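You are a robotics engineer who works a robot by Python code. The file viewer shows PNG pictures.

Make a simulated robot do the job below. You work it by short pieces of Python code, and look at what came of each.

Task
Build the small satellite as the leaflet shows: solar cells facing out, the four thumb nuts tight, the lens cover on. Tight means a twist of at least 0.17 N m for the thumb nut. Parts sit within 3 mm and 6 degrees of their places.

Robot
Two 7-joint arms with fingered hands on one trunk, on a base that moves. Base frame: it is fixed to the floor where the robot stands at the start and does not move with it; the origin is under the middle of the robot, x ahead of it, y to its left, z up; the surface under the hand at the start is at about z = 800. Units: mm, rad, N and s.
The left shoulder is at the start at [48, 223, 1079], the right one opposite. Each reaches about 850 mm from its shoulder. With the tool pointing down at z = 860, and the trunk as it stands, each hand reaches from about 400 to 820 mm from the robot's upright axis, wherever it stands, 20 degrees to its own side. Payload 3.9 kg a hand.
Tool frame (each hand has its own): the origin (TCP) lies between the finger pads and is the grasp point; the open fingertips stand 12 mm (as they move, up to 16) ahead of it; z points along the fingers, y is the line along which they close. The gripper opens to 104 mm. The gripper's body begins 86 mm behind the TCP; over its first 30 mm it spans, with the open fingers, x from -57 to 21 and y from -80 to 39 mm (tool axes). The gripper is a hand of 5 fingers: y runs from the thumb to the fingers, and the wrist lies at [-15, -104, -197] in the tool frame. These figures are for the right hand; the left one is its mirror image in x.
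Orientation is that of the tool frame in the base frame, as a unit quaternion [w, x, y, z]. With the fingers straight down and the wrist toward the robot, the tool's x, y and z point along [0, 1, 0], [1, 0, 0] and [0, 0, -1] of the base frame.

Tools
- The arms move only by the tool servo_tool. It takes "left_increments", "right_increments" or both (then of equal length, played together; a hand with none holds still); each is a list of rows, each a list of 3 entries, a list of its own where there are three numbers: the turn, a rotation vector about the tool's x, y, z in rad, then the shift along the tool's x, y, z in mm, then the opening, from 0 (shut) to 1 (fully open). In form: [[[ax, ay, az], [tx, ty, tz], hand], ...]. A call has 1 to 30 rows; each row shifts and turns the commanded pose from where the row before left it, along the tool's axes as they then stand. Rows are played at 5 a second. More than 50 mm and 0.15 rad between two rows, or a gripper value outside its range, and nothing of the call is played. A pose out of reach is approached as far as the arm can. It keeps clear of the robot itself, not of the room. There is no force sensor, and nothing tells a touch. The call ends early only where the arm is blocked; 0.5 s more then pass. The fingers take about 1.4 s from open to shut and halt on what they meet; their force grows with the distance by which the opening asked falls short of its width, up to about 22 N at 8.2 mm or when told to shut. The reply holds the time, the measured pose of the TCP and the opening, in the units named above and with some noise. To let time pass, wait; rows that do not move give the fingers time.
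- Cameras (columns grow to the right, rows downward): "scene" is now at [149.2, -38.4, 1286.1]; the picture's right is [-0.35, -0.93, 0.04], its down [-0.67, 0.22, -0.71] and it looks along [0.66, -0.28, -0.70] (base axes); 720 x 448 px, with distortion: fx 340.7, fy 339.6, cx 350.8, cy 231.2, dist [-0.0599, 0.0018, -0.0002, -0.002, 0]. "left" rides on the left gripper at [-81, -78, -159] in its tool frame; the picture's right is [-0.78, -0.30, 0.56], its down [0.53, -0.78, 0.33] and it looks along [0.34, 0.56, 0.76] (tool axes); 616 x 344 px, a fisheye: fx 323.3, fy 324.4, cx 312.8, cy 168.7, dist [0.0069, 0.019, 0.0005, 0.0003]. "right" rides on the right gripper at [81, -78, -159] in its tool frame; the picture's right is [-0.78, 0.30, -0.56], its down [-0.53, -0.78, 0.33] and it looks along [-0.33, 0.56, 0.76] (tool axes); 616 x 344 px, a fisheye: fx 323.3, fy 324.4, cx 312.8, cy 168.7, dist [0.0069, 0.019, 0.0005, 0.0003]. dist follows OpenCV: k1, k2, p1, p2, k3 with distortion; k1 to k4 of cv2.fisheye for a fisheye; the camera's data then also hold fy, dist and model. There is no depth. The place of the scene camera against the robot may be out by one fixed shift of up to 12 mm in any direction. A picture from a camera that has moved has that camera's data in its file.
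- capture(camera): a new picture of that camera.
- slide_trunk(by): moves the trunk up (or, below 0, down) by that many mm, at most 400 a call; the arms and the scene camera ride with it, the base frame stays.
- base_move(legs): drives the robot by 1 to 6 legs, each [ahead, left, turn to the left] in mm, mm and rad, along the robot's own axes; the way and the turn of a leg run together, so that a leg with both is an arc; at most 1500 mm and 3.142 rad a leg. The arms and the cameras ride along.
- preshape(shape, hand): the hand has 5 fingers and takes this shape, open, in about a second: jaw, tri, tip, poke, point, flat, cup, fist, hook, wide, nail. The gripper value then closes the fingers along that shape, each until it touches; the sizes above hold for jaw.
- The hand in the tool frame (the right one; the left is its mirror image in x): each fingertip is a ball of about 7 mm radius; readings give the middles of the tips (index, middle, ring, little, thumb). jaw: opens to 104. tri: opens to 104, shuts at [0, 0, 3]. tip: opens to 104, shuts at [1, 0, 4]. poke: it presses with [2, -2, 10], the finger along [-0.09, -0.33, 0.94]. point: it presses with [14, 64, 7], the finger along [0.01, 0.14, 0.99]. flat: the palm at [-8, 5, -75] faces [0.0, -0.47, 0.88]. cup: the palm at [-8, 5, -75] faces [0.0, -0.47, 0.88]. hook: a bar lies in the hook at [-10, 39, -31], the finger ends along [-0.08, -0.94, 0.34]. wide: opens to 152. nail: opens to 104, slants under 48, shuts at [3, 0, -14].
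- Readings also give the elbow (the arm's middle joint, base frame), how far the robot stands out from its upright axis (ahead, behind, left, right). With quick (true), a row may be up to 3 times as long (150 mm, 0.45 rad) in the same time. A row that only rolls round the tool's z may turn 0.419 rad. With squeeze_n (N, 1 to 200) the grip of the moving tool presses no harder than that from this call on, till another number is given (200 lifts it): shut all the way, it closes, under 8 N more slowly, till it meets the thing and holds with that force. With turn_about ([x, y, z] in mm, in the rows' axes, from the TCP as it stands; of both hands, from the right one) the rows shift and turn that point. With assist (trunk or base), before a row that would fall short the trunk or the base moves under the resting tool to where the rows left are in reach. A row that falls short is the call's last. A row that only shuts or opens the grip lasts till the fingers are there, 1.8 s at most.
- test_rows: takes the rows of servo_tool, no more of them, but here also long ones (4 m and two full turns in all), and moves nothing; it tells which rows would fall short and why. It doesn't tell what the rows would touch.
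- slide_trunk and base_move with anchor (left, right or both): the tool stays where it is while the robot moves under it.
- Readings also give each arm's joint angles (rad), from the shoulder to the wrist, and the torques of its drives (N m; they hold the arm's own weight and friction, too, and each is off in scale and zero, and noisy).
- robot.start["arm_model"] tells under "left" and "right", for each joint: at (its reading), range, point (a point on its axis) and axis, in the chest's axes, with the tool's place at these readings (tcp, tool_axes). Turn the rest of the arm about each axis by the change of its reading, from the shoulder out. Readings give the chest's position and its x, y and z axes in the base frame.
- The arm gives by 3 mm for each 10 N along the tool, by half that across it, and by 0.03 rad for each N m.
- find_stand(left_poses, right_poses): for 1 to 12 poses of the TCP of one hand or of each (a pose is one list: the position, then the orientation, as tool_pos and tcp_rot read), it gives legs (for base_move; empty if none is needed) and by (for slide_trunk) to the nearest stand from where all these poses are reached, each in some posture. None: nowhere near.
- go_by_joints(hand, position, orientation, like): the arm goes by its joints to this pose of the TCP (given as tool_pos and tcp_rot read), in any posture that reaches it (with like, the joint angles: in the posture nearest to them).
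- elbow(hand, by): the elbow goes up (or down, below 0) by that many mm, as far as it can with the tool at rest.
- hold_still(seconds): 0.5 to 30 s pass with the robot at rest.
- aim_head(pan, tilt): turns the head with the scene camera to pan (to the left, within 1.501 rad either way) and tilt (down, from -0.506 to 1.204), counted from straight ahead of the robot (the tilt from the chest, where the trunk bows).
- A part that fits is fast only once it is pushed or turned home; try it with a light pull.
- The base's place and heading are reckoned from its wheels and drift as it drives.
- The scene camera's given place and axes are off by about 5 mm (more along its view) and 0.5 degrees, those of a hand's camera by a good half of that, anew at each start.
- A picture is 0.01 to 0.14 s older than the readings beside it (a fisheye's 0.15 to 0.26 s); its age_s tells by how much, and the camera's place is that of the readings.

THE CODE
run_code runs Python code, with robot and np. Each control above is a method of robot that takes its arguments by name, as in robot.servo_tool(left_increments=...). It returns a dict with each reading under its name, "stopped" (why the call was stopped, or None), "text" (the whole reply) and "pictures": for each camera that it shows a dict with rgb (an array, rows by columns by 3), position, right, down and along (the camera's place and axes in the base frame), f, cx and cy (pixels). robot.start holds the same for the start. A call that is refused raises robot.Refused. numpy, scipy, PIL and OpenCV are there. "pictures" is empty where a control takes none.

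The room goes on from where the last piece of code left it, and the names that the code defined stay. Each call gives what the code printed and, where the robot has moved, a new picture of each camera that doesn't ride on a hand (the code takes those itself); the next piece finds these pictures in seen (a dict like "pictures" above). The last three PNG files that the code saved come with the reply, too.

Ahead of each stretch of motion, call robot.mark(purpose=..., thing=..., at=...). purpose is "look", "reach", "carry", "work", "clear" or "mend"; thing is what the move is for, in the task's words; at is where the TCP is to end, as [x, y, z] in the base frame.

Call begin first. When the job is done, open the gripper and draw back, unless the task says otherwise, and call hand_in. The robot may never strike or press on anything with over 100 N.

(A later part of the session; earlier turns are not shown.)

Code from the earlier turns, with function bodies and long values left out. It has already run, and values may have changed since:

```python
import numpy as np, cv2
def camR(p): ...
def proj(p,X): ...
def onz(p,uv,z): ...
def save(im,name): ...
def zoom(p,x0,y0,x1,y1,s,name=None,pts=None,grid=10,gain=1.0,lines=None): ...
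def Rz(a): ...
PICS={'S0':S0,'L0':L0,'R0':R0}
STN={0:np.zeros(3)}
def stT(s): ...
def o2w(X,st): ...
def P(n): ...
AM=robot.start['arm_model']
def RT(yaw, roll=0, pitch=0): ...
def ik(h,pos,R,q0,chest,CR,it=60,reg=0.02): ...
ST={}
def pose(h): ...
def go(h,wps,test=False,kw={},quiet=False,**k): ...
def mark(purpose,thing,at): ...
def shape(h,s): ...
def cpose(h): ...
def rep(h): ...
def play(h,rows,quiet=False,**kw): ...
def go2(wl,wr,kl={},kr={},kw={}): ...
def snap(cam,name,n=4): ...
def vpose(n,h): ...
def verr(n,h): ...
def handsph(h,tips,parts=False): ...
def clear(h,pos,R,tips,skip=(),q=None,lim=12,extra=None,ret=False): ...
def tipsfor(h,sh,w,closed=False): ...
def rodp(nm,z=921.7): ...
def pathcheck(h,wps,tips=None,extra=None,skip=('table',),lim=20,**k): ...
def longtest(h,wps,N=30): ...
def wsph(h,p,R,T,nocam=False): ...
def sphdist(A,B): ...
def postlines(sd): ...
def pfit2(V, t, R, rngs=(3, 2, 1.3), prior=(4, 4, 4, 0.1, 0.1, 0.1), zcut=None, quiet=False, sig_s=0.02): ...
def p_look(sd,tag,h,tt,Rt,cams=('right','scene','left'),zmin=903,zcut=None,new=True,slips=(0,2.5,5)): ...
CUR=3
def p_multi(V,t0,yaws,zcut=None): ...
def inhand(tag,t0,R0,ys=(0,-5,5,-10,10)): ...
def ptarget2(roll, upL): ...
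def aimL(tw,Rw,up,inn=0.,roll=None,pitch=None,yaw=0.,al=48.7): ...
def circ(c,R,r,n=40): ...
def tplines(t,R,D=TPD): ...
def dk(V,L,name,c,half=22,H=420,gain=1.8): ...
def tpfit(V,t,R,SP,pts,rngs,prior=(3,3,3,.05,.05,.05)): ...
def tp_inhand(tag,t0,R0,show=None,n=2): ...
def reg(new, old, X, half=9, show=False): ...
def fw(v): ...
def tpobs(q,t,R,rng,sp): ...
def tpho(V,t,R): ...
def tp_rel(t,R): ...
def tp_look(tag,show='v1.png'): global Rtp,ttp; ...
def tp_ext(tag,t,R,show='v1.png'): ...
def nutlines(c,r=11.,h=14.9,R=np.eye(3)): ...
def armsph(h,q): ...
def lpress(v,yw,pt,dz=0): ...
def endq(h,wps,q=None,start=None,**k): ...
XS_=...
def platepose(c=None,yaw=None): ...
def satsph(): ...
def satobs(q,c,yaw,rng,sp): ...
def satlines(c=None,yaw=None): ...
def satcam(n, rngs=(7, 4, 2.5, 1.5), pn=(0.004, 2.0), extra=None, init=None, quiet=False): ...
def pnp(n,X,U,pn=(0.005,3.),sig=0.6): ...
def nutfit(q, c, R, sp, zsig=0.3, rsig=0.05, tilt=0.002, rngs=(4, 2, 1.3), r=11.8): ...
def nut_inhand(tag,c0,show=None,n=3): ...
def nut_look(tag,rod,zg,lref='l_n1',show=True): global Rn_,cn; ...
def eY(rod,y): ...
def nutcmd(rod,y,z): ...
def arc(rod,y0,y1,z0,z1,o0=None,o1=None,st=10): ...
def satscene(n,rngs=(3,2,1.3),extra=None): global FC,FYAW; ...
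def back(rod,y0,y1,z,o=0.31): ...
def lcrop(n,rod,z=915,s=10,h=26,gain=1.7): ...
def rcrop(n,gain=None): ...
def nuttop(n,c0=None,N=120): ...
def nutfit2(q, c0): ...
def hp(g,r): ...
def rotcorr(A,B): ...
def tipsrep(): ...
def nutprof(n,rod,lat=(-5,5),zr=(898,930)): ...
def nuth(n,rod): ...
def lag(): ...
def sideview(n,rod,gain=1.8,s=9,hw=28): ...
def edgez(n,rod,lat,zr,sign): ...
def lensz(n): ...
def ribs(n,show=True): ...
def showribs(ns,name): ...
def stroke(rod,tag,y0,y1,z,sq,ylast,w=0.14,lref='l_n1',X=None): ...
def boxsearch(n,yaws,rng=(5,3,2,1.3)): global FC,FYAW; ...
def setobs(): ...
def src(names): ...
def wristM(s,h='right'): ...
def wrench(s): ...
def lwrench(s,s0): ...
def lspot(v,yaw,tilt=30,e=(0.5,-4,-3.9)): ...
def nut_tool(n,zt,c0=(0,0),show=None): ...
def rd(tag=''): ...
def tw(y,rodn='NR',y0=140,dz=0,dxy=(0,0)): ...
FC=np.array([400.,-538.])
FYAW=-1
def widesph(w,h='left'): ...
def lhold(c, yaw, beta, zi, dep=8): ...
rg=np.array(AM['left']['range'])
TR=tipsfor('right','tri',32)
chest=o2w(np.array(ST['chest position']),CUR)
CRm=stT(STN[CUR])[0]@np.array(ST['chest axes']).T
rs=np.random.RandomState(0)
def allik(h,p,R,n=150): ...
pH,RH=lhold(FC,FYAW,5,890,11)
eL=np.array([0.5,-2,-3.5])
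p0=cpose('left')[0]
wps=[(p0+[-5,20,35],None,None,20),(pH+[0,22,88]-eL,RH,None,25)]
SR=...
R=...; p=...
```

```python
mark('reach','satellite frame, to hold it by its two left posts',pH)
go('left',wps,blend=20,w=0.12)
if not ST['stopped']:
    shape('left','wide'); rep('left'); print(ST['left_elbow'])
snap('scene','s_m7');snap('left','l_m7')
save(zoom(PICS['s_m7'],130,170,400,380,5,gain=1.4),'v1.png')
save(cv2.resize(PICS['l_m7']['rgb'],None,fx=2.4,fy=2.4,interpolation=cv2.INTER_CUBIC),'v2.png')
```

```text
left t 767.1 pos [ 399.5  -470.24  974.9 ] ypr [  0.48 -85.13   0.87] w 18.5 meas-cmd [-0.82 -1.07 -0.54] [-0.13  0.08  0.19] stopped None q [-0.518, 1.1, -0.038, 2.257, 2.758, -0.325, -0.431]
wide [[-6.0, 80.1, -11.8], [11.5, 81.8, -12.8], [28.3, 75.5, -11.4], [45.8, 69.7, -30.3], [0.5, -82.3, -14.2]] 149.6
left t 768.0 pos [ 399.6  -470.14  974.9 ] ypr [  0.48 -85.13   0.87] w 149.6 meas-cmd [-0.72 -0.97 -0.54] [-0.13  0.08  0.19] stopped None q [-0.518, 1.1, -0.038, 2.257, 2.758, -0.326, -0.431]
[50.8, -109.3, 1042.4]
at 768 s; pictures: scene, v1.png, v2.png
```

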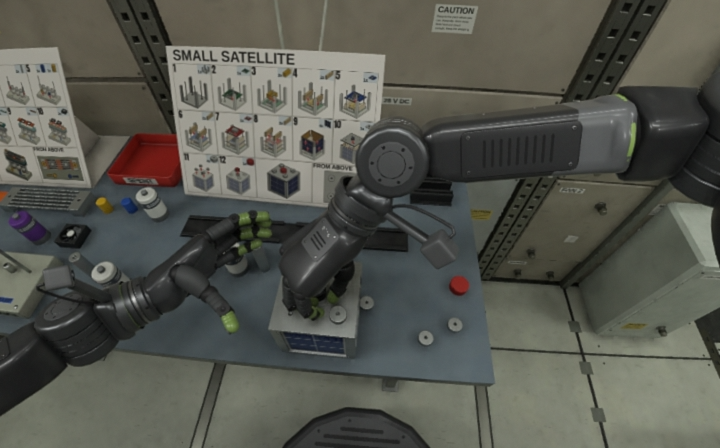

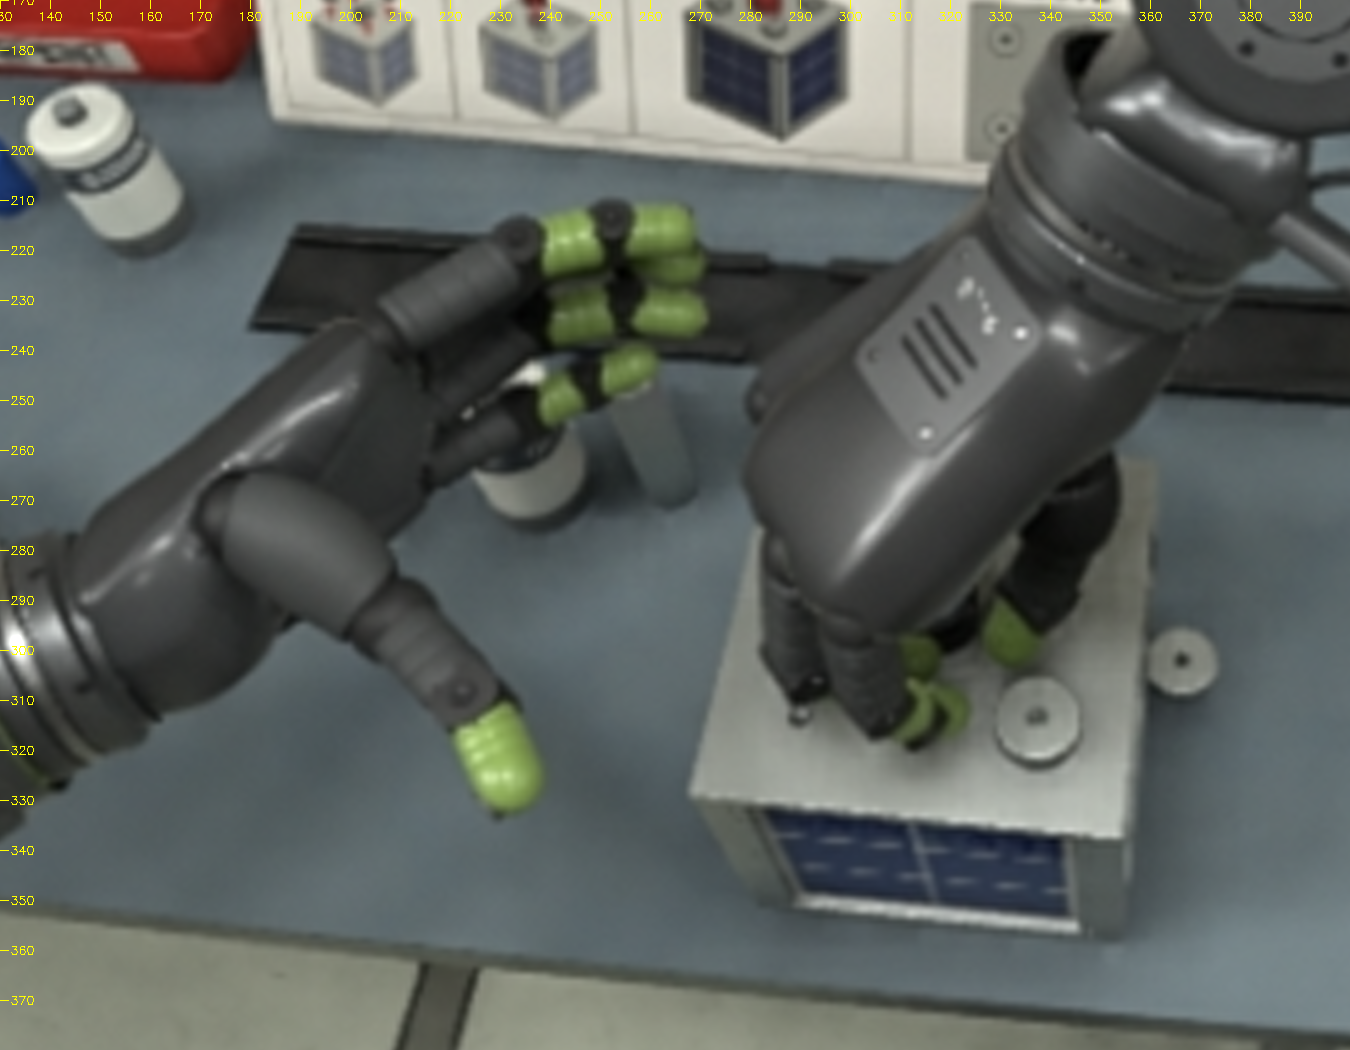

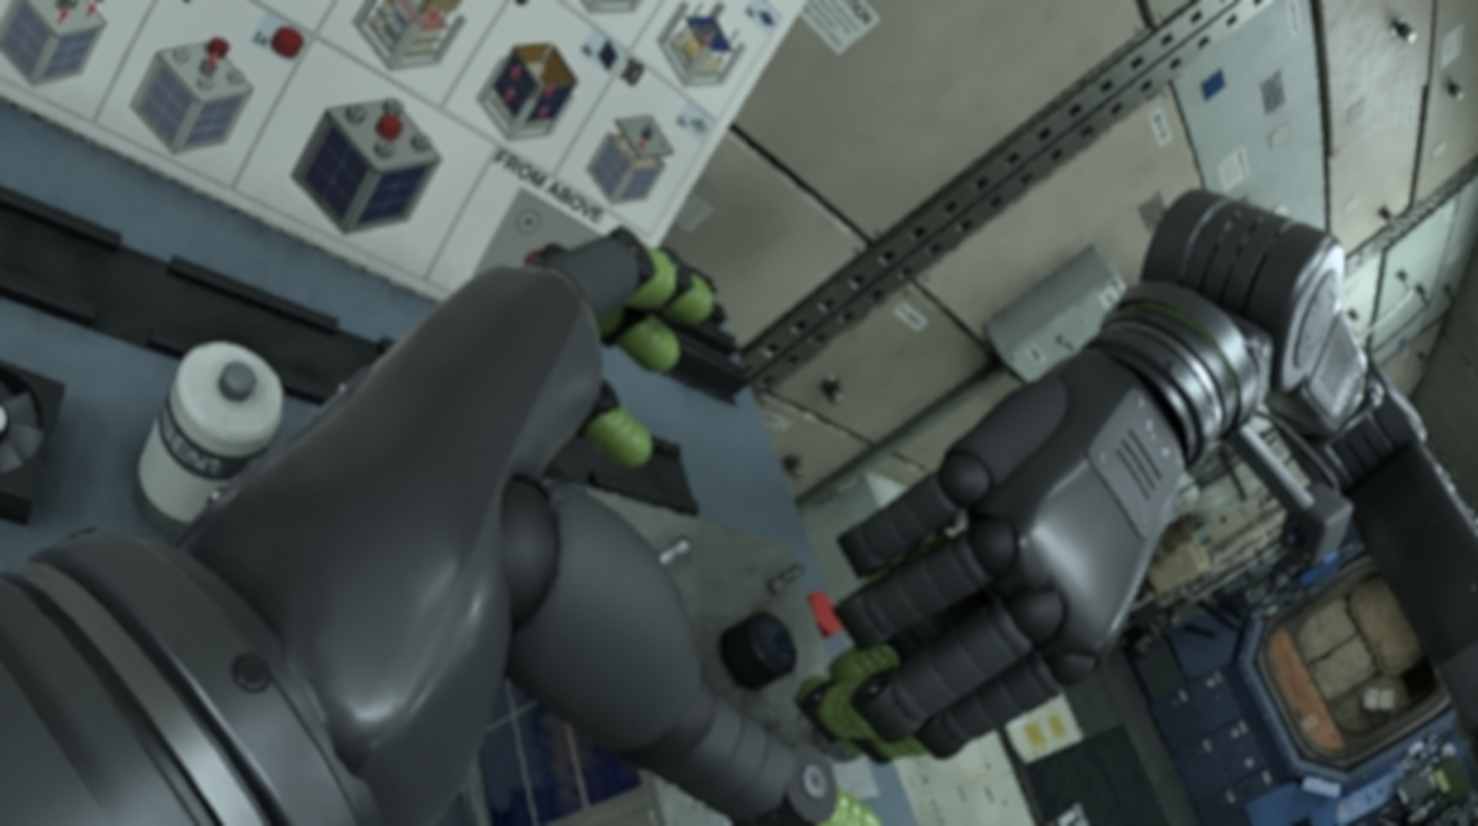

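```python
reg('s_m7','s_t0',XS_,7); q=P('s_m7'); pl,Rl=pose('left')
f=np.array(ST['left_fingertips']); print(proj(q,f@Rl.T+pl))
def onplane(q,uv,p,R,x):
    X0=q['position']; d=onz(q,uv,800)-X0; s=((p+R[:,0]*x-X0)@R[:,0])/(d@R[:,0]); return R.T@(X0+s*d-p)
pv=pl+[0,0,-2.5]
for nm,uv,x in[('tip',(231.5,325),0),('IP',(222.3,309),0),('MCP',(205,292),0),('base',(176,273),0),('itip',(264.5,215.5),-6),('DIP',(252.5,214),-7),('PIP',(233.5,218),-8),('iMCP',(204,238),-11)]: print(nm,onplane(q,uv,pv,Rl,x))
S,N=handsph('left',f)
save(zoom(q,150,190,300,345,8,gain=1.4,lines=[proj(q,circ(s[:3]@Rl.T+pv,camR(q),s[3],16)) for s,n in zip(S[::2],N[::2]) if n in('thumb','thumbtip','index','indextip','little','littletip')]),'v1.png')
```

```text
s_m7 patches 9 shift [0.46 0.73] res 0.07 
[[263.57 215.75]
 [264.74 222.08]
 [266.11 232.17]
 [254.53 240.31]
 [229.51 325.86]]
tip [  0.   -80.32 -13.04]
IP [ -0.   -62.09 -29.72]
MCP [ -0.   -42.97 -57.68]
base [  -0.    -22.09 -103.16]
itip [ -6.    82.61 -11.6 ]
DIP [ -7.    82.01 -28.84]
PIP [ -8.    70.21 -52.95]
iMCP [-11.    29.16 -80.65]
at 768 s; pictures: v1.png
```

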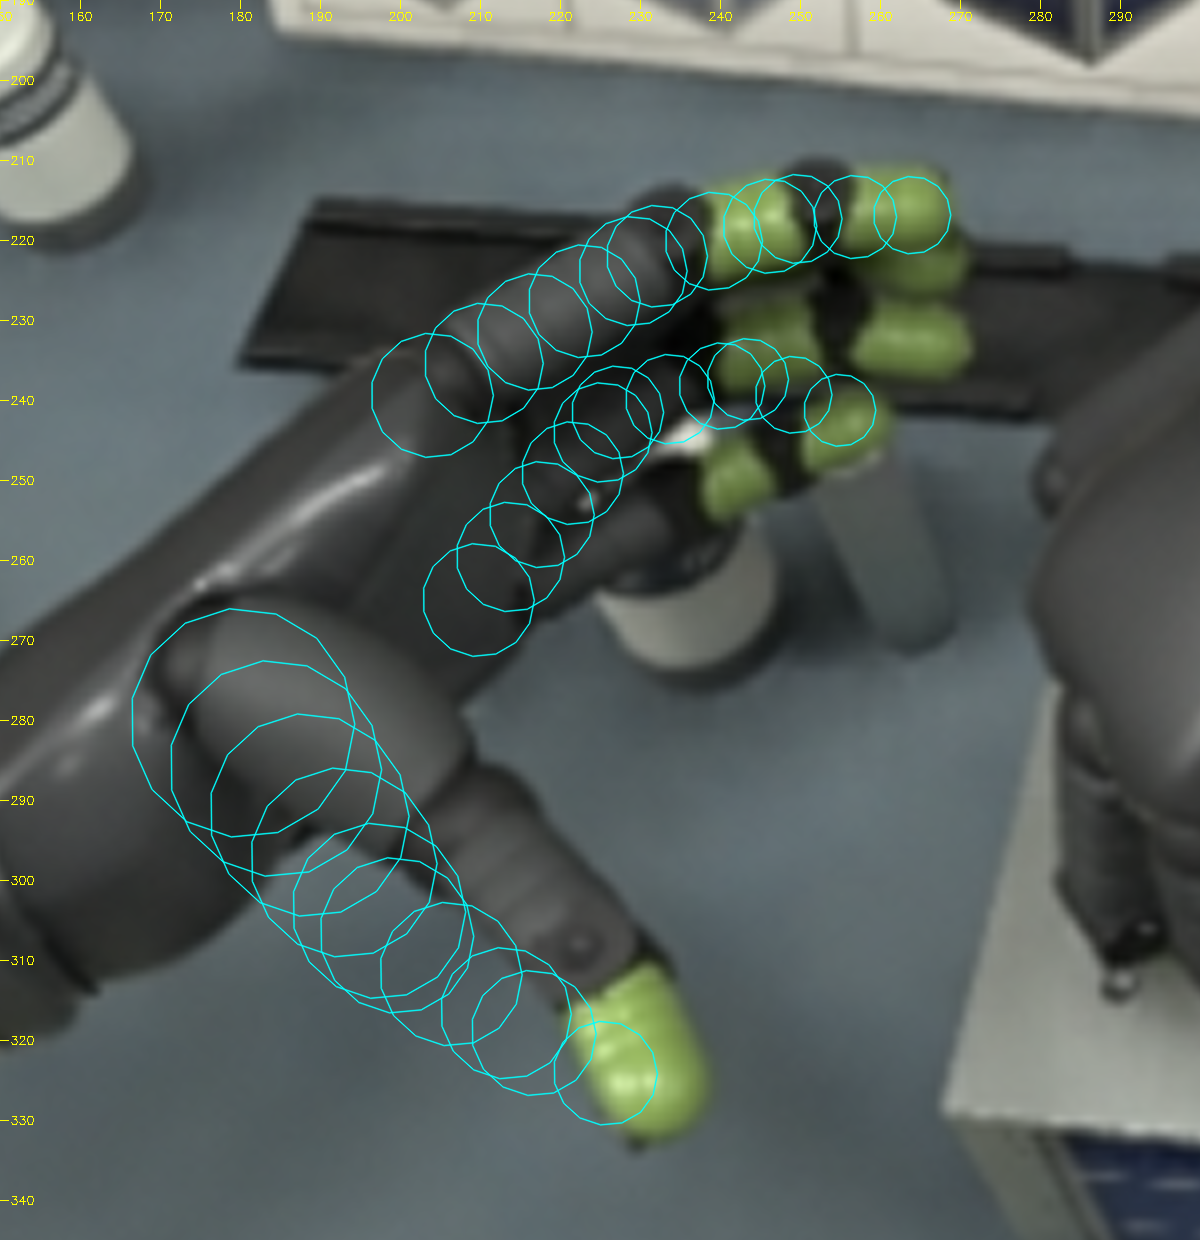

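```python
eL=np.array([1.3,-1.7,-3.0])
pH,RH=lhold(FC,FYAW,5,890,15); print(pH)
wps=[(pH+[-1,8,45]-eL,RH,0.95,15),(pH+[-2,7,0]-eL,RH,0.93,10)]
print(clear('left',pH+[-2,7,0],RH,widesph(140),lim=25))
longtest('left',wps)
go('left',wps,blend=15); print(ST['left_fingertips'],ST['left_elbow'])
snap('scene','s_m8');snap('left','l_m8')
reg('s_m8','s_t0',XS_,7); q=P('s_m8'); pl,Rl=pose('left'); f=np.array(ST['left_fingertips']); print(proj(q,f@Rl.T+pl+[2,-0.7,-2.5]))
save(zoom(q,170,215,340,365,8,gain=1.4,lines=[proj(q,circ(t@Rl.T+pl+[2,-0.7,-2.5],camR(q),7,16)) for t in f]),'v1.png')
save(cv2.resize(PICS['l_m8']['rgb'],None,fx=2.4,fy=2.4,interpolation=cv2.INTER_CUBIC),'v2.png')
```

```text
[ 400.78 -497.17  883.94]
[(6.6, 'sat', 'indextip'), (8.3, 'tube2', 'little'), (19.7, 'bottle2', 'little')]
every row is in reach
left fingertips at the last pose, as now bent (base frame): [[479.0, -476.0, 892.0], [481.0, -474.0, 875.0], [474.0, -473.0, 858.0], [469.0, -455.0, 842.0], [317.0, -472.0, 885.0]]
left t 770.5 pos [ 397.8  -488.34  884.  ] ypr [  0.48 -85.13   0.87] w 142.1 meas-cmd [ 0.32  0.13 -2.94] [-0.13  0.08  0.19] stopped None q [-0.414, 0.803, -0.195, 2.037, 2.435, -0.482, -0.384]
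[[-5.4, 76.8, -9.9], [11.0, 77.9, -7.6], [26.9, 78.7, -13.2], [45.4, 74.1, -34.0], [0.3, -78.1, -9.1]] [29.8, -166.2, 963.3]
s_m8 patches 10 shift [0.37 0.71] res 0.07 
[[287.66 253.54]
 [289.88 258.27]
 [287.41 262.24]
 [276.01 268.37]
 [266.83 348.18]]
at 770 s; pictures: scene, v1.png, v2.png
```

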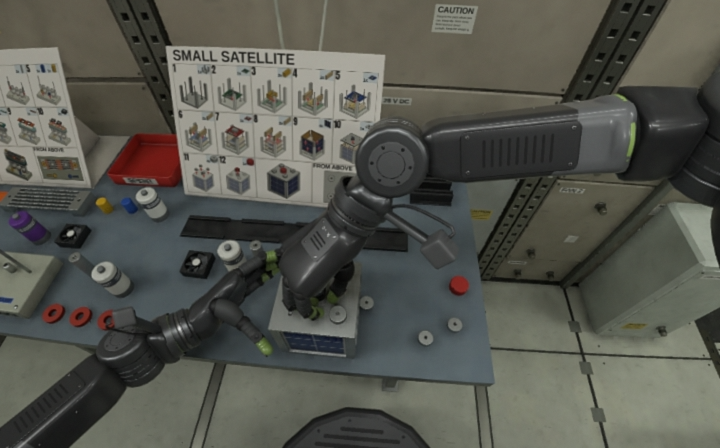

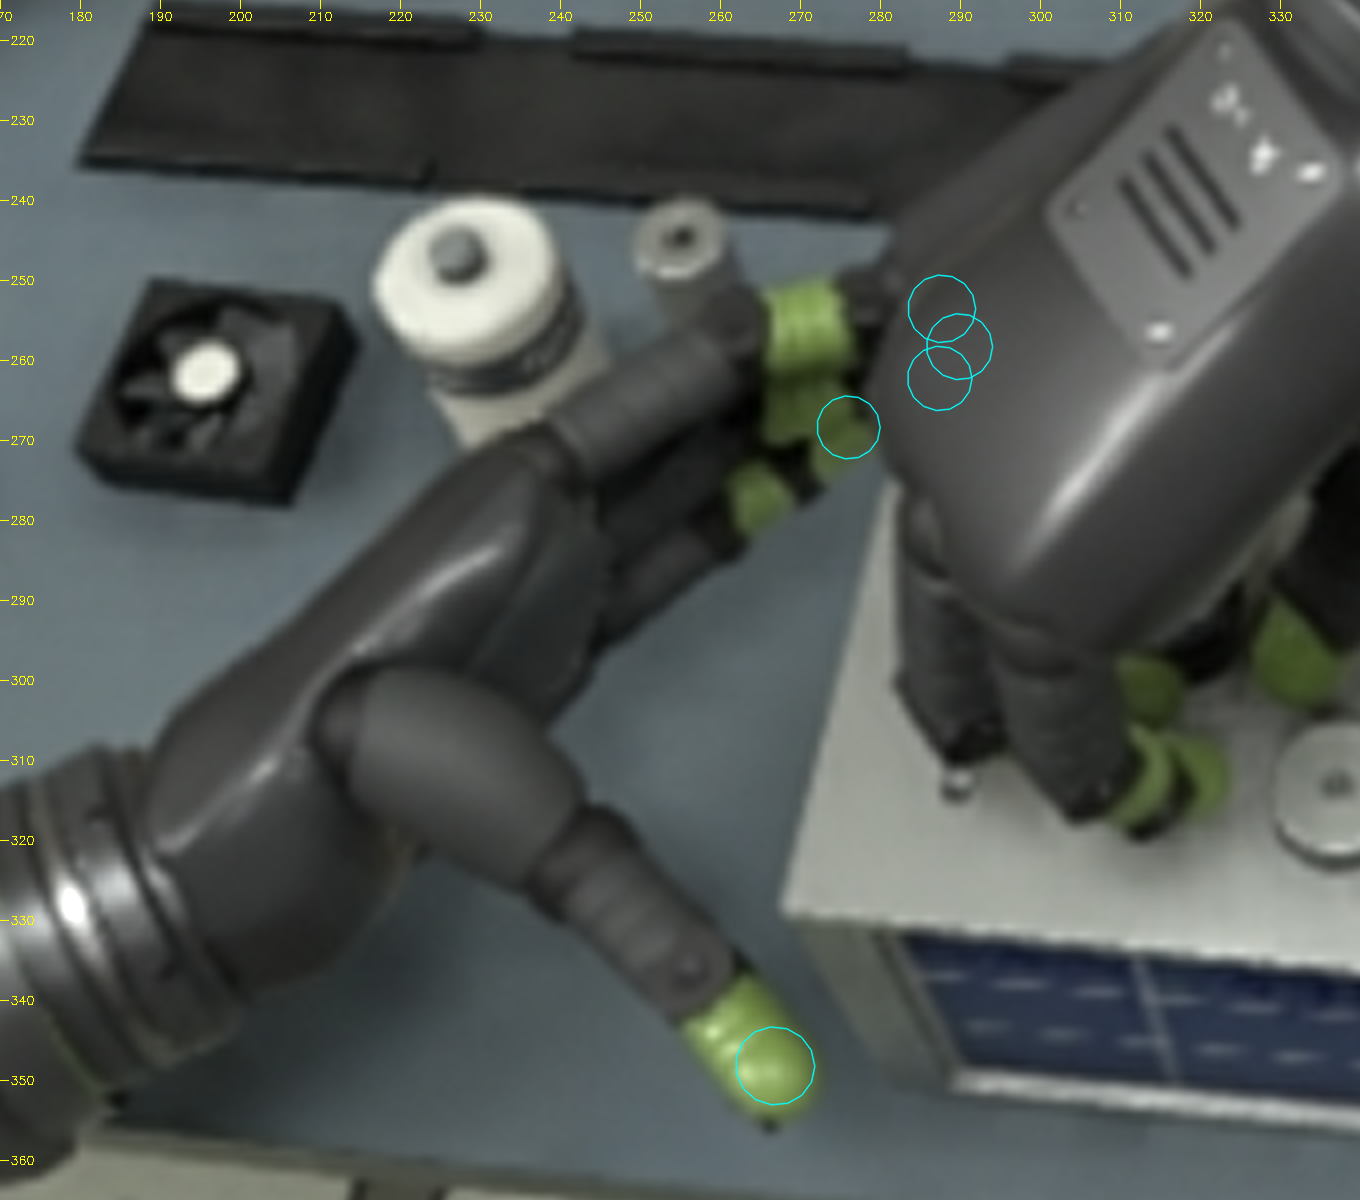

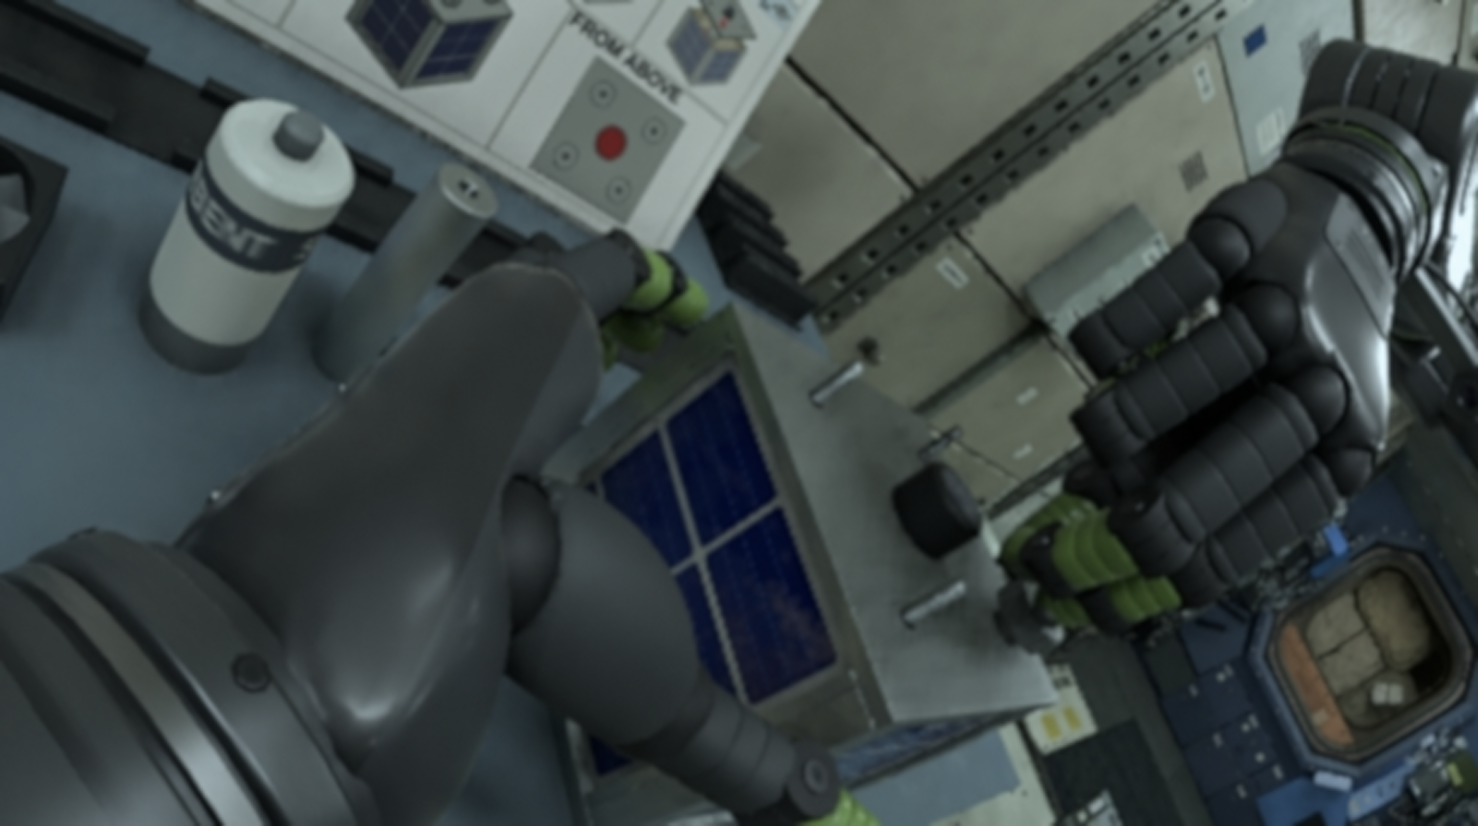

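```python
pv=pl+[2,-0.7,-2.5]
for nm,uv,x in[('tip',(266,348.5),0),('IP',(255.7,336.5),0),('MCP',(240.5,321),0),('base',(212.5,306),0),('PIP',(261,256),-8),('DIP',(278,254),-7),('iMCP',(236,275),-11)]: print(nm,onplane(q,uv,pv,Rl,x))
for v in([60,60,884],[-60,60,884]): print('corner in tool',Rl.T@(fw(v)-pv))
satcam('l_m8',rngs=(7,4,2.5,1.5),pn=(0.005,3)); verr('l_m8','left'); ql=P('l_m8')
save(zoom(ql,220,100,470,340,5,gain=1.5,lines=[proj(ql,l) for l in satlines()]),'v1.png')
# earlier pictures of the left hand wide open in jaw
for k,p_ in PICS.items():
    s=p_.get('state')
    if s and p_['cam']=='left' and 95<s['left_grip_width']<110: print(k,s['left_grip_width'],s['left_fingertips'][4])
```

```text
tip [ -0.   -78.77 -10.09]
IP [  0.   -63.74 -28.43]
MCP [ -0.   -43.93 -55.87]
base [   0.    -26.55 -103.16]
PIP [ -8.    64.61 -50.89]
DIP [ -7.    72.78 -24.92]
iMCP [-11.    23.78 -79.62]
corner in tool [-1.96 61.08 -7.35]
corner in tool [ -1.77 -58.92  -7.72]
l_m8 n 145 good 107 pn [-2.36  7.18  1.34  0.76 -2.47 -2.46]
vision [ 397.74 -492.42  881.65] [  3.08 -85.22   3.57] vis-cmd [ 0.27 -3.94 -5.29] [-0.22  0.3   0.11]
l_c6 96.8 [-0.1, -60.4, 0.9]
at 770 s; pictures: v1.png
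```

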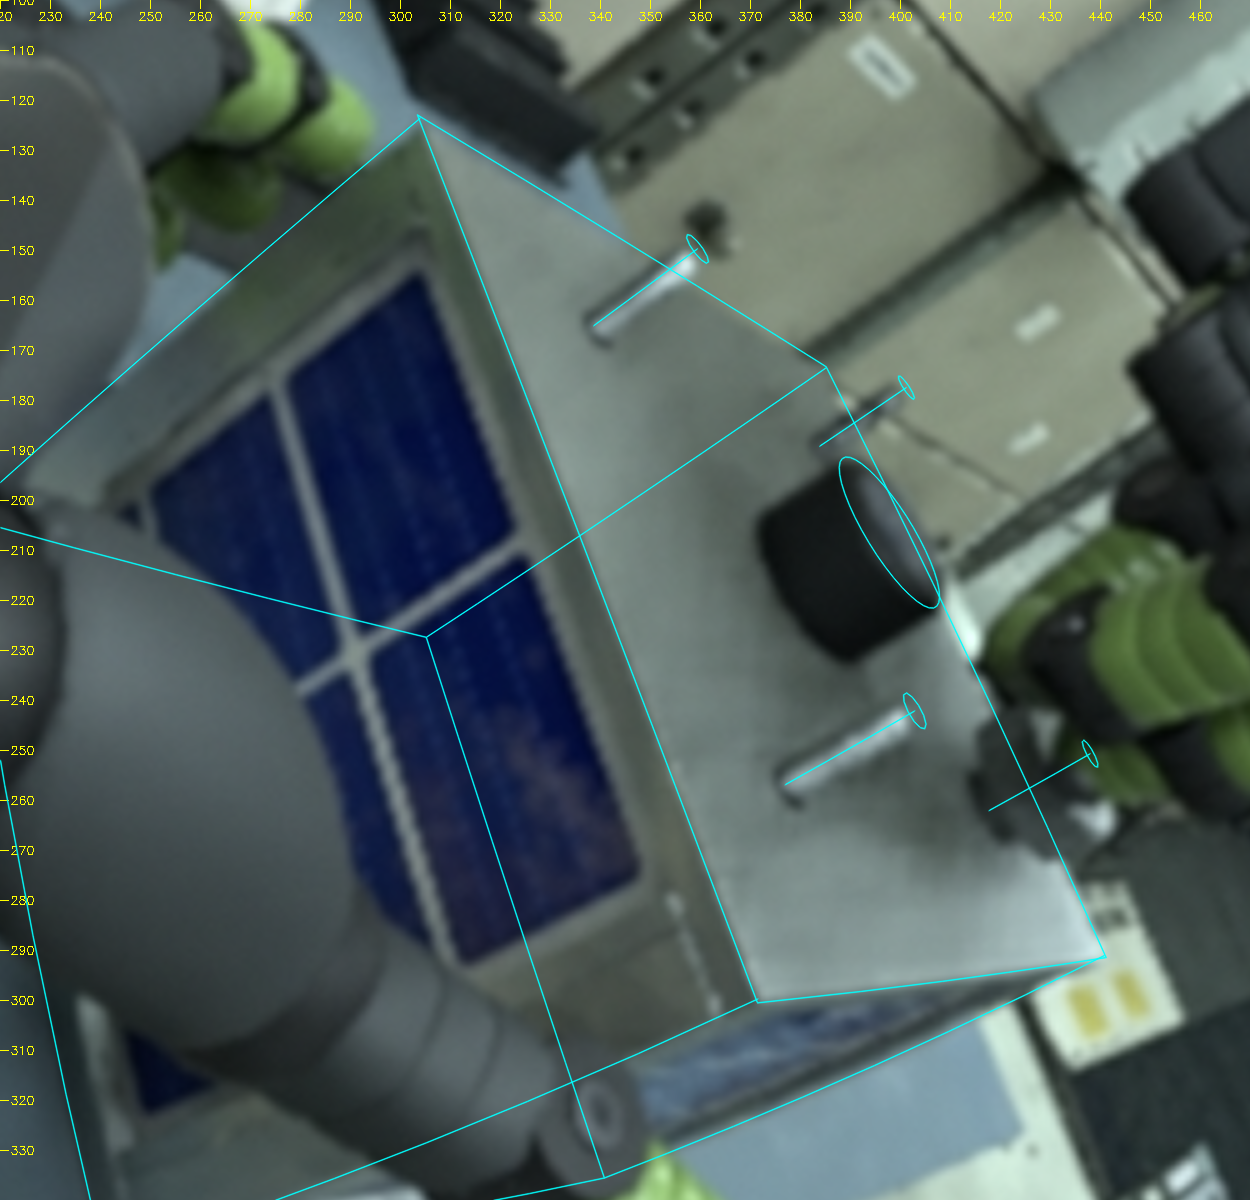

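```python
p0=cpose('left')[0]
go('left',[(p0+[0,-4,1.5],None,0.87,3)],quiet=True,kw={'squeeze_n':20}); SL0=dict(ST)
play('left',[[[0,0,0],[0,0,0],0.72]],squeeze_n=20); print(ST['left_fingertips'])
snap('scene','s_m9');snap('left','l_m9')
satscene('s_m9'); q=P('s_m9'); pl,Rl=pose('left'); f=np.array(ST['left_fingertips'])
save(zoom(q,190,225,380,365,7,gain=1.4),'v1.png')
save(zoom(PICS['l_m9'],220,80,470,344,4,gain=1.5),'v2.png')
print(np.array(ST['left_joint torques'])-SL0['left_joint torques'])
```

```text
left t 773.4 pos [ 400.2  -492.64  886.3 ] ypr [ -3.24 -84.89  -3.19] w 121.5 meas-cmd [ 2.72 -0.17 -2.14] [ 0.1  -0.28  0.51] stopped None q [-0.408, 0.799, -0.204, 2.044, 2.426, -0.464, -0.382]
[[-6.4, 67.7, -2.7], [11.7, 65.5, -0.9], [27.8, 65.6, -3.6], [43.0, 62.0, -22.4], [0.8, -65.5, -2.6]]
s_m9 patches 10 shift [0.38 0.76] res 0.09 
box [ 399.39 -542.11   -0.37] moved [-0.93 -0.41  0.21] n 126 good 90
[-1.56 -0.88 -1.01  0.7   0.01 -1.25  0.02]
at 773 s; pictures: scene, v1.png, v2.png
```

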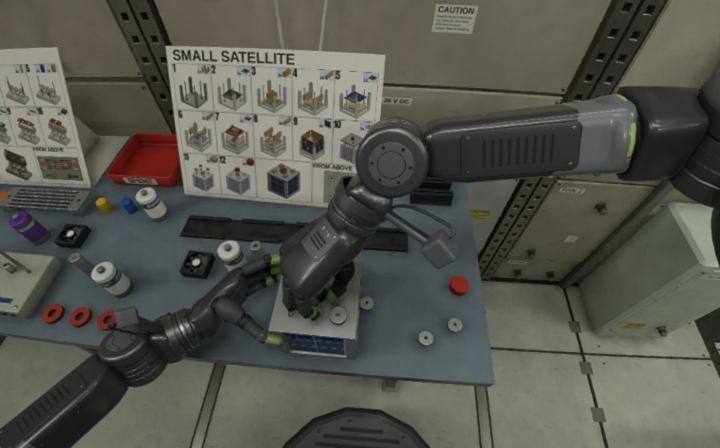

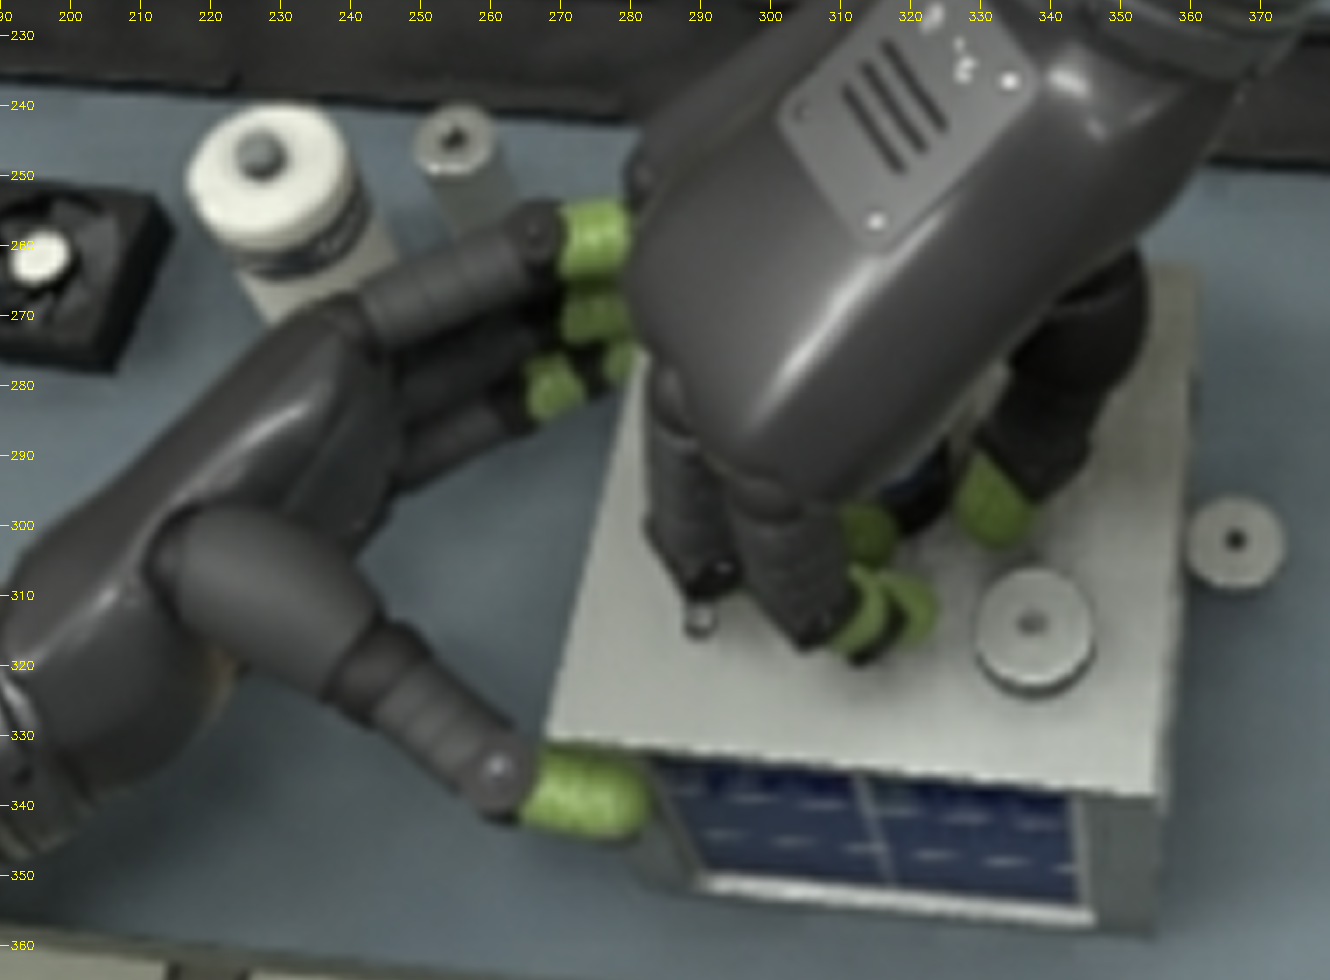

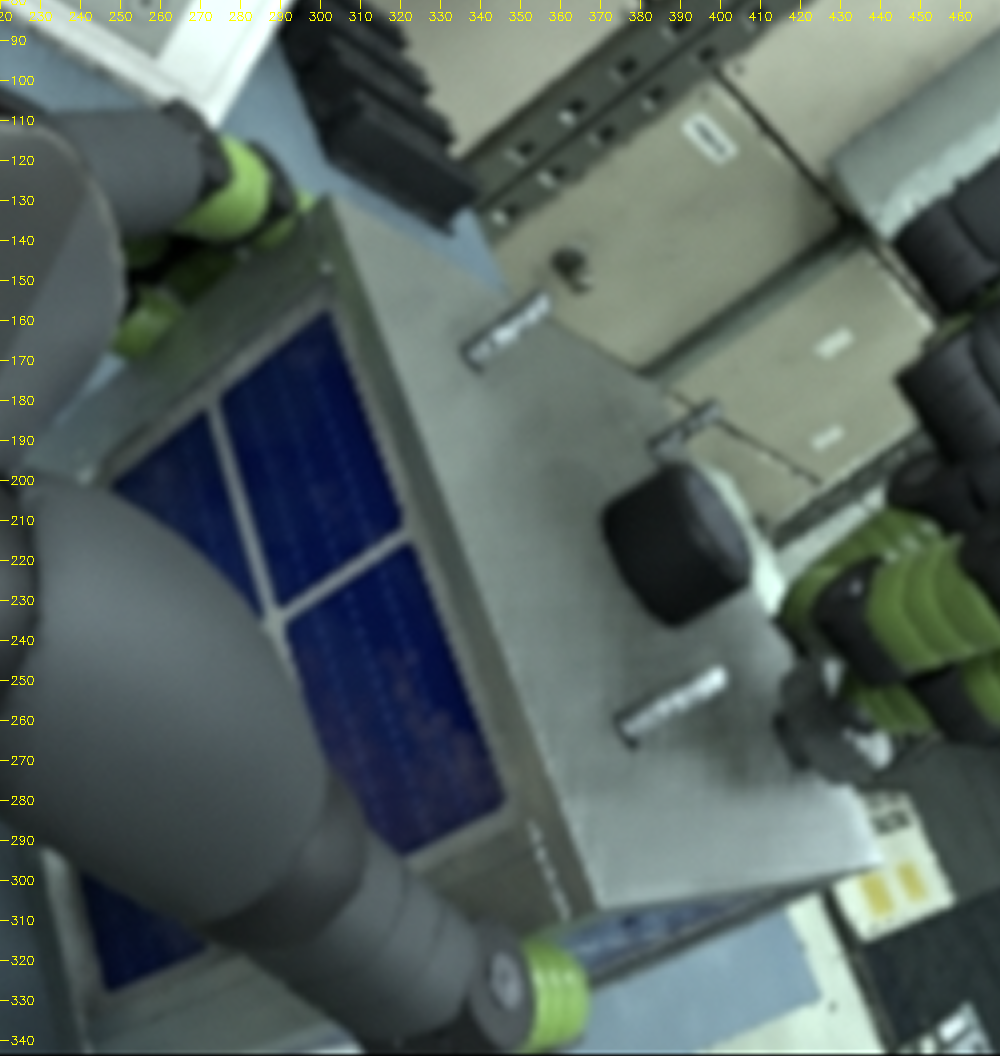

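```python
def boxmove(p,R,c1,y1):
    Rr=Rz(y1-FYAW); return np.r_[c1,0]+Rr@(p-np.r_[FC,0]),Rr@R
c1,y1=np.array([414.,-522.]),8.
pc,Rc=cpose('left'); pn_,Rn2=boxmove(pc,Rc,c1,y1)
TLw=handsph('left',ST['left_fingertips']); S,N=TLw; m=~np.isin(N,['little','littletip']); t=np.array(ST['left_fingertips'][3]); a=np.array([49,21,-86.])
TLw=(np.vstack([S[m],[np.r_[a+s*(t-a),9.5-2.5*s] for s in np.linspace(0,1,14)]]),np.r_[N[m],['little']*14])
pv_,Rv_=boxmove(pl+[1,-2,-2.5],Rl,c1,y1); print(clear('left',pv_,Rv_,TLw,skip=('sat',),lim=30))
longtest('left',[(pn_,Rn2,None)])
FCo,FYo=FC.copy(),FYAW; FC,FYAW=c1,y1; pr=nutcmd('NR',140,937); FC,FYAW=FCo,FYo
mark('mend','satellite box, back to its place',pn_)
go2([(pn_,Rn2,None,4)],[(cpose('right')[0]+[0,0,6],None,None,6),(pr,RT(140),0.33,6)],kl={'w':0.03},kr={'blend':3})
print(ST['left_fingertips'])
snap('scene','s_p0');snap('left','l_p0');snap('right','r_p0')
FC,FYAW=c1.copy(),y1; boxsearch('s_p0',[6,8]); q=P('s_p0')
save(zoom(q,190,225,380,365,7,gain=1.4,lines=[proj(q,l) for l in satlines()]),'v1.png')
save(np.hstack([cv2.resize(PICS[n]['rgb'],None,fx=1.6,fy=1.6,interpolation=cv2.INTER_CUBIC) for n in('r_p0','l_p0')]),'v2.png')
```

```text
[(14.2, 'tube2', 'ring'), (22.2, 'bottle2', 'ring'), (25.1, 'rodNL', 'thumbtip')]
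every row is in reach
left fingertips at the last pose, as now bent (base frame): [[472.0, -460.0, 891.0], [471.0, -461.0, 874.0], [471.0, -456.0, 859.0], [464.0, -438.0, 844.0], [342.0, -479.0, 885.0]]
left t 776.0 pos [ 403.   -476.14  886.4 ] ypr [  0.88 -85.29  -6.47] w 116.1 meas-cmd [-1.88 -2.97 -2.04] [-0.25 -0.57 -0.46] stopped None q [-0.506, 0.73, -0.112, 2.073, 2.429, -0.407, -0.419]
right t 776.0 pos [ 387.   -558.14  940.2 ] ypr [140.57  -0.21   0.35] w 31.9 meas-cmd [ 0.73 -1.79 -1.3 ] [-0.06 -0.41  0.57] stopped None q [1.6, 0.258, -1.707, 1.756, 2.117, -1.1, -1.133]
[[-5.4, 66.0, -2.3], [10.6, 64.6, 1.5], [27.3, 64.8, -2.2], [42.6, 57.4, -19.3], [0.8, -65.5, -2.6]]
s_p0 patches 9 shift [0.44 0.67] res 0.06 
6 [ 407.57 -527.28    6.01] 124 104
8 [ 407.57 -527.27    6.01] 124 104
at 776 s; pictures: scene, v1.png, v2.png
```

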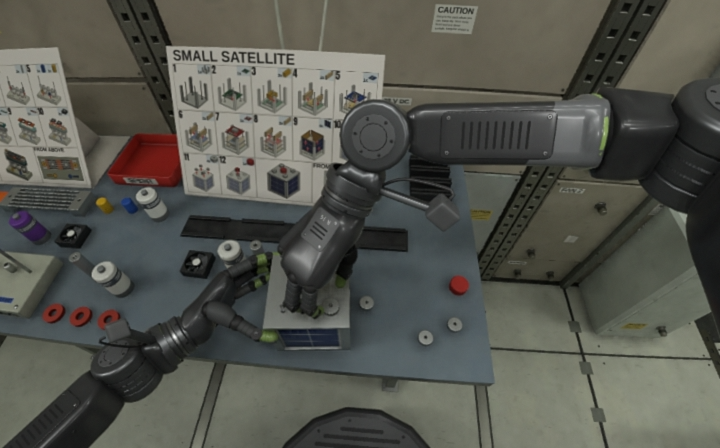

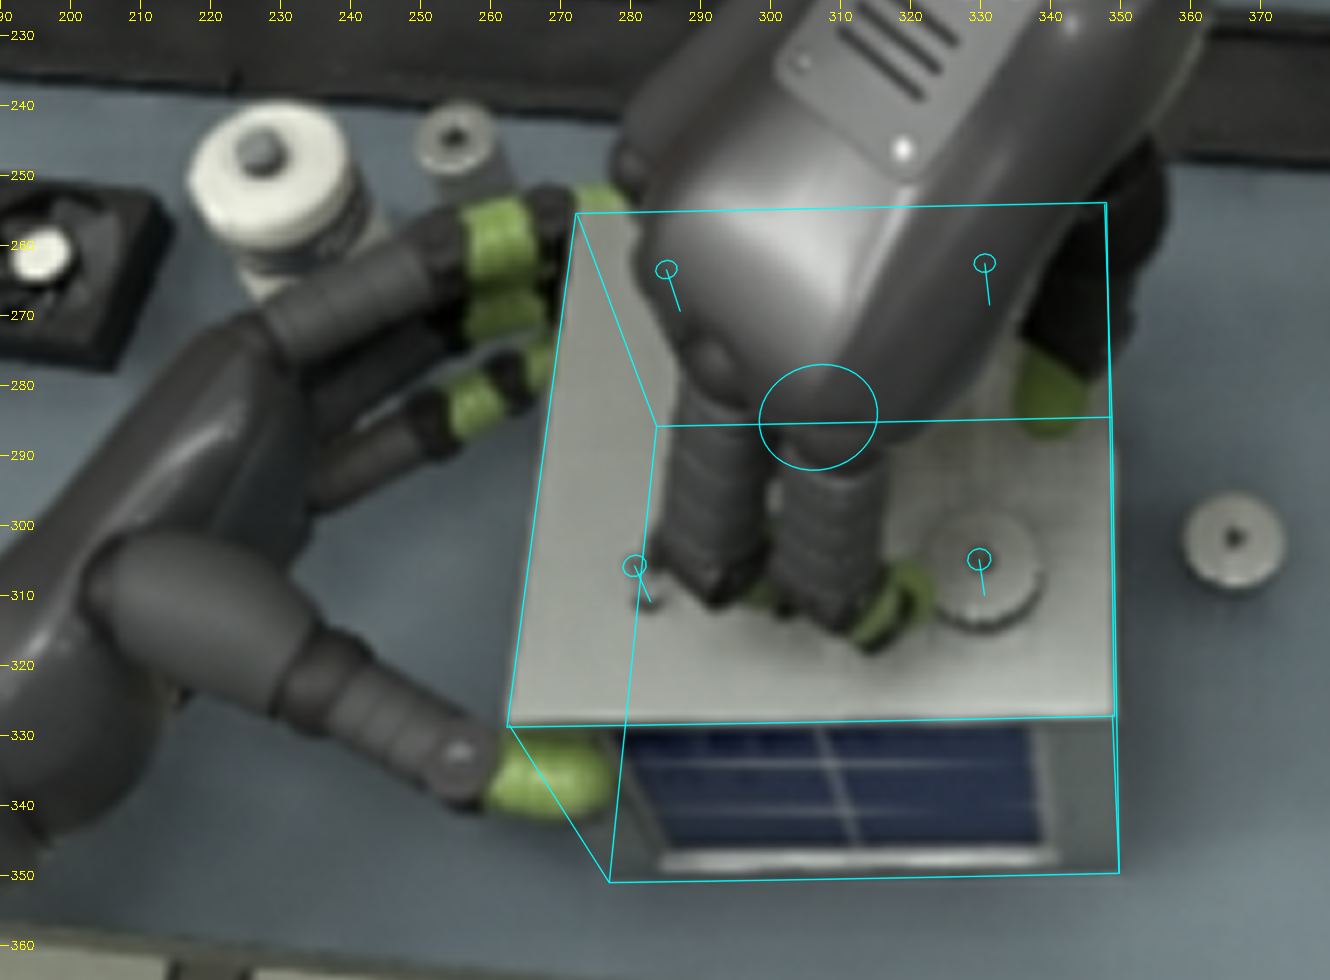

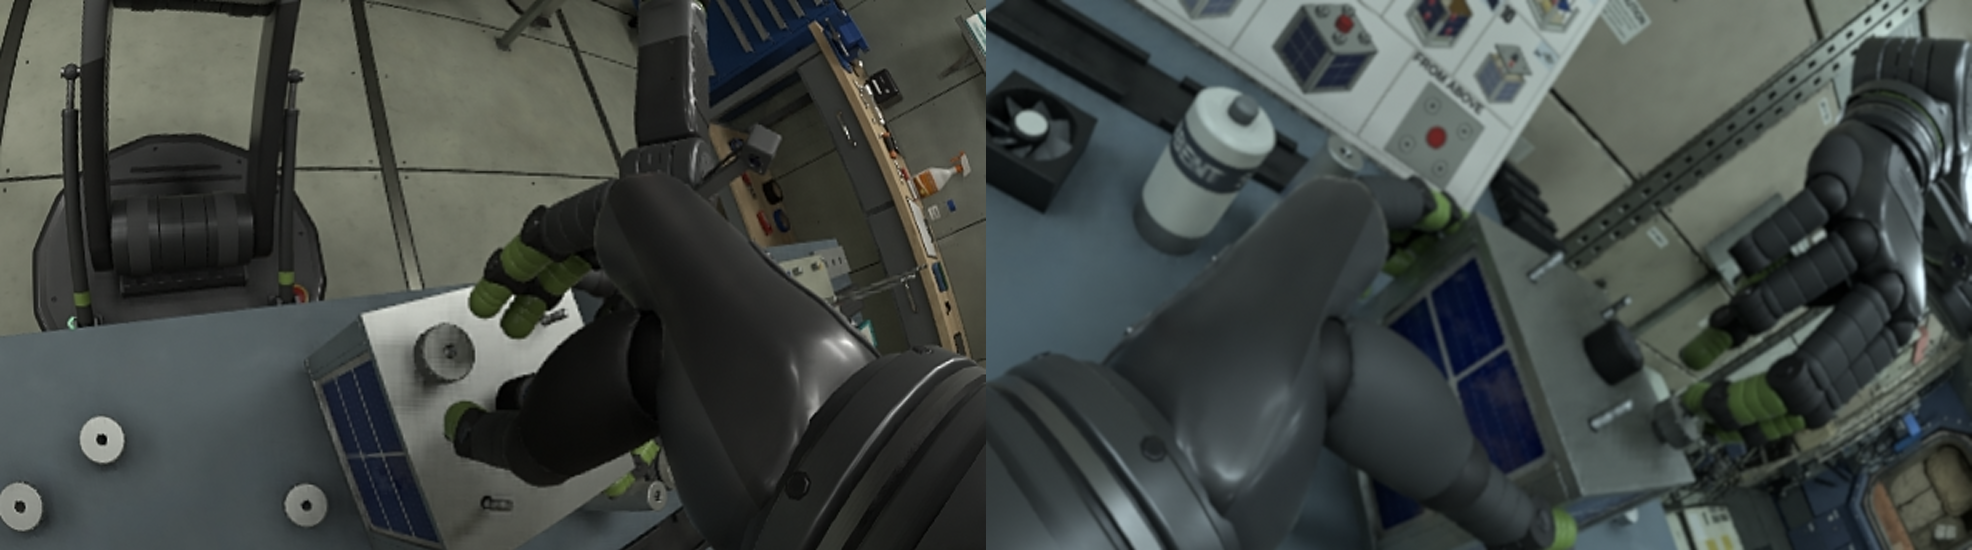

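```python
setobs()
def lload(s=None):
    s=s or ST; A,t=wristM(s,'left'); A0,t0=wristM(SL0,'left'); return np.round(t-t0,2)
print(lload())
satcam('r_p0',rngs=(4,2.5,1.5),pn=(0.003,1.5)); e=verr('r_p0','right'); pv,Rv=vpose('r_p0','right')
c=nut_tool('r_p0',pv[2]-918.7,c0=(10,1),show='v1.png'); print(c,'world',pv+Rv@c,'rod',rodp('NR'))
CN=np.array([-0.4,-0.8,0])
tgt=cpose('right')[0]+Rv@(c-CN); tgt[2]=920.8; print(tgt,nutcmd('NR',140,917))
mark('work','thumb nut (near right), tightened',tgt)
go2([(cpose('left')[0]+[-1.5,-2.3,0],None,None,1)],[(np.r_[tgt[:2],937],RT(140),0.32,8),(tgt,RT(140),0.31,8)],kr={'blend':4}); print(lload())
snap('right','r_p1');snap('left','l_p1');snap('scene','s_p1'); satscene('s_p1')
satcam('r_p1',rngs=(4,2.5,1.5),pn=(0.003,1.5)); e=verr('r_p1','right'); pv,Rv=vpose('r_p1','right')
c=nut_tool('r_p1',pv[2]-918.7,show='v2.png'); print(c)
satcam('l_p1',rngs=(7,4,2.5,1.5),pn=(0.005,3)); save(sideview('l_p1','NR',hw=45),'v3.png')
```

```text
[0.25 1.46 0.15]
r_p0 n 101 good 97 pn [-0.4  -4.62  2.46  0.12  1.2  -2.35]
vision [ 385.5  -558.58  938.31] [140.86  -0.31   0.47] vis-cmd [-0.77 -2.24 -3.19] [-0.06 -0.56  0.86]
[ 9.5   3.3  19.61] world [ 377.14 -563.89  918.62] rod [ 377.31 -564.65  921.7 ]
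[ 377.03 -561.46  920.8 ] [ 378.11 -560.77  921.5 ]
left t 777.6 pos [ 402.9  -476.64  886.3 ] ypr [  3.68 -85.3   -3.67] w 116.7 meas-cmd [-0.48 -1.17 -2.14] [-0.27 -0.34 -0.45] stopped None q [-0.508, 0.733, -0.113, 2.082, 2.426, -0.394, -0.412]
right t 777.6 pos [ 377.7  -565.24  920.6 ] ypr [140.57  -0.21   0.35] w 31.4 meas-cmd [ 0.67 -3.78 -0.2 ] [-0.06 -0.41  0.57] stopped None q [1.583, 0.274, -1.752, 1.792, 2.089, -1.049, -1.134]
[-0.06  0.94  0.06]
s_p1 patches 10 shift [0.5 0.2] res 0.08 
box [ 407.44 -527.45    6.09] moved [-0.12 -0.18  0.08] n 113 good 85
r_p1 n 80 good 75 pn [ 1.16 -5.4   1.56 -0.71  1.65 -1.94]
vision [ 376.   -564.89  916.9 ] [140.83  -0.51   0.48] vis-cmd [-1.03 -3.43 -3.9 ] [ 0.09 -0.69  0.82]
[-1.2 -0.5 -1.8]
l_p1 n 118 good 101 pn [-7.39  6.27 -0.38  0.87 -1.66 -2.17]
at 778 s; pictures: scene, v1.png, v2.png, v3.png
```

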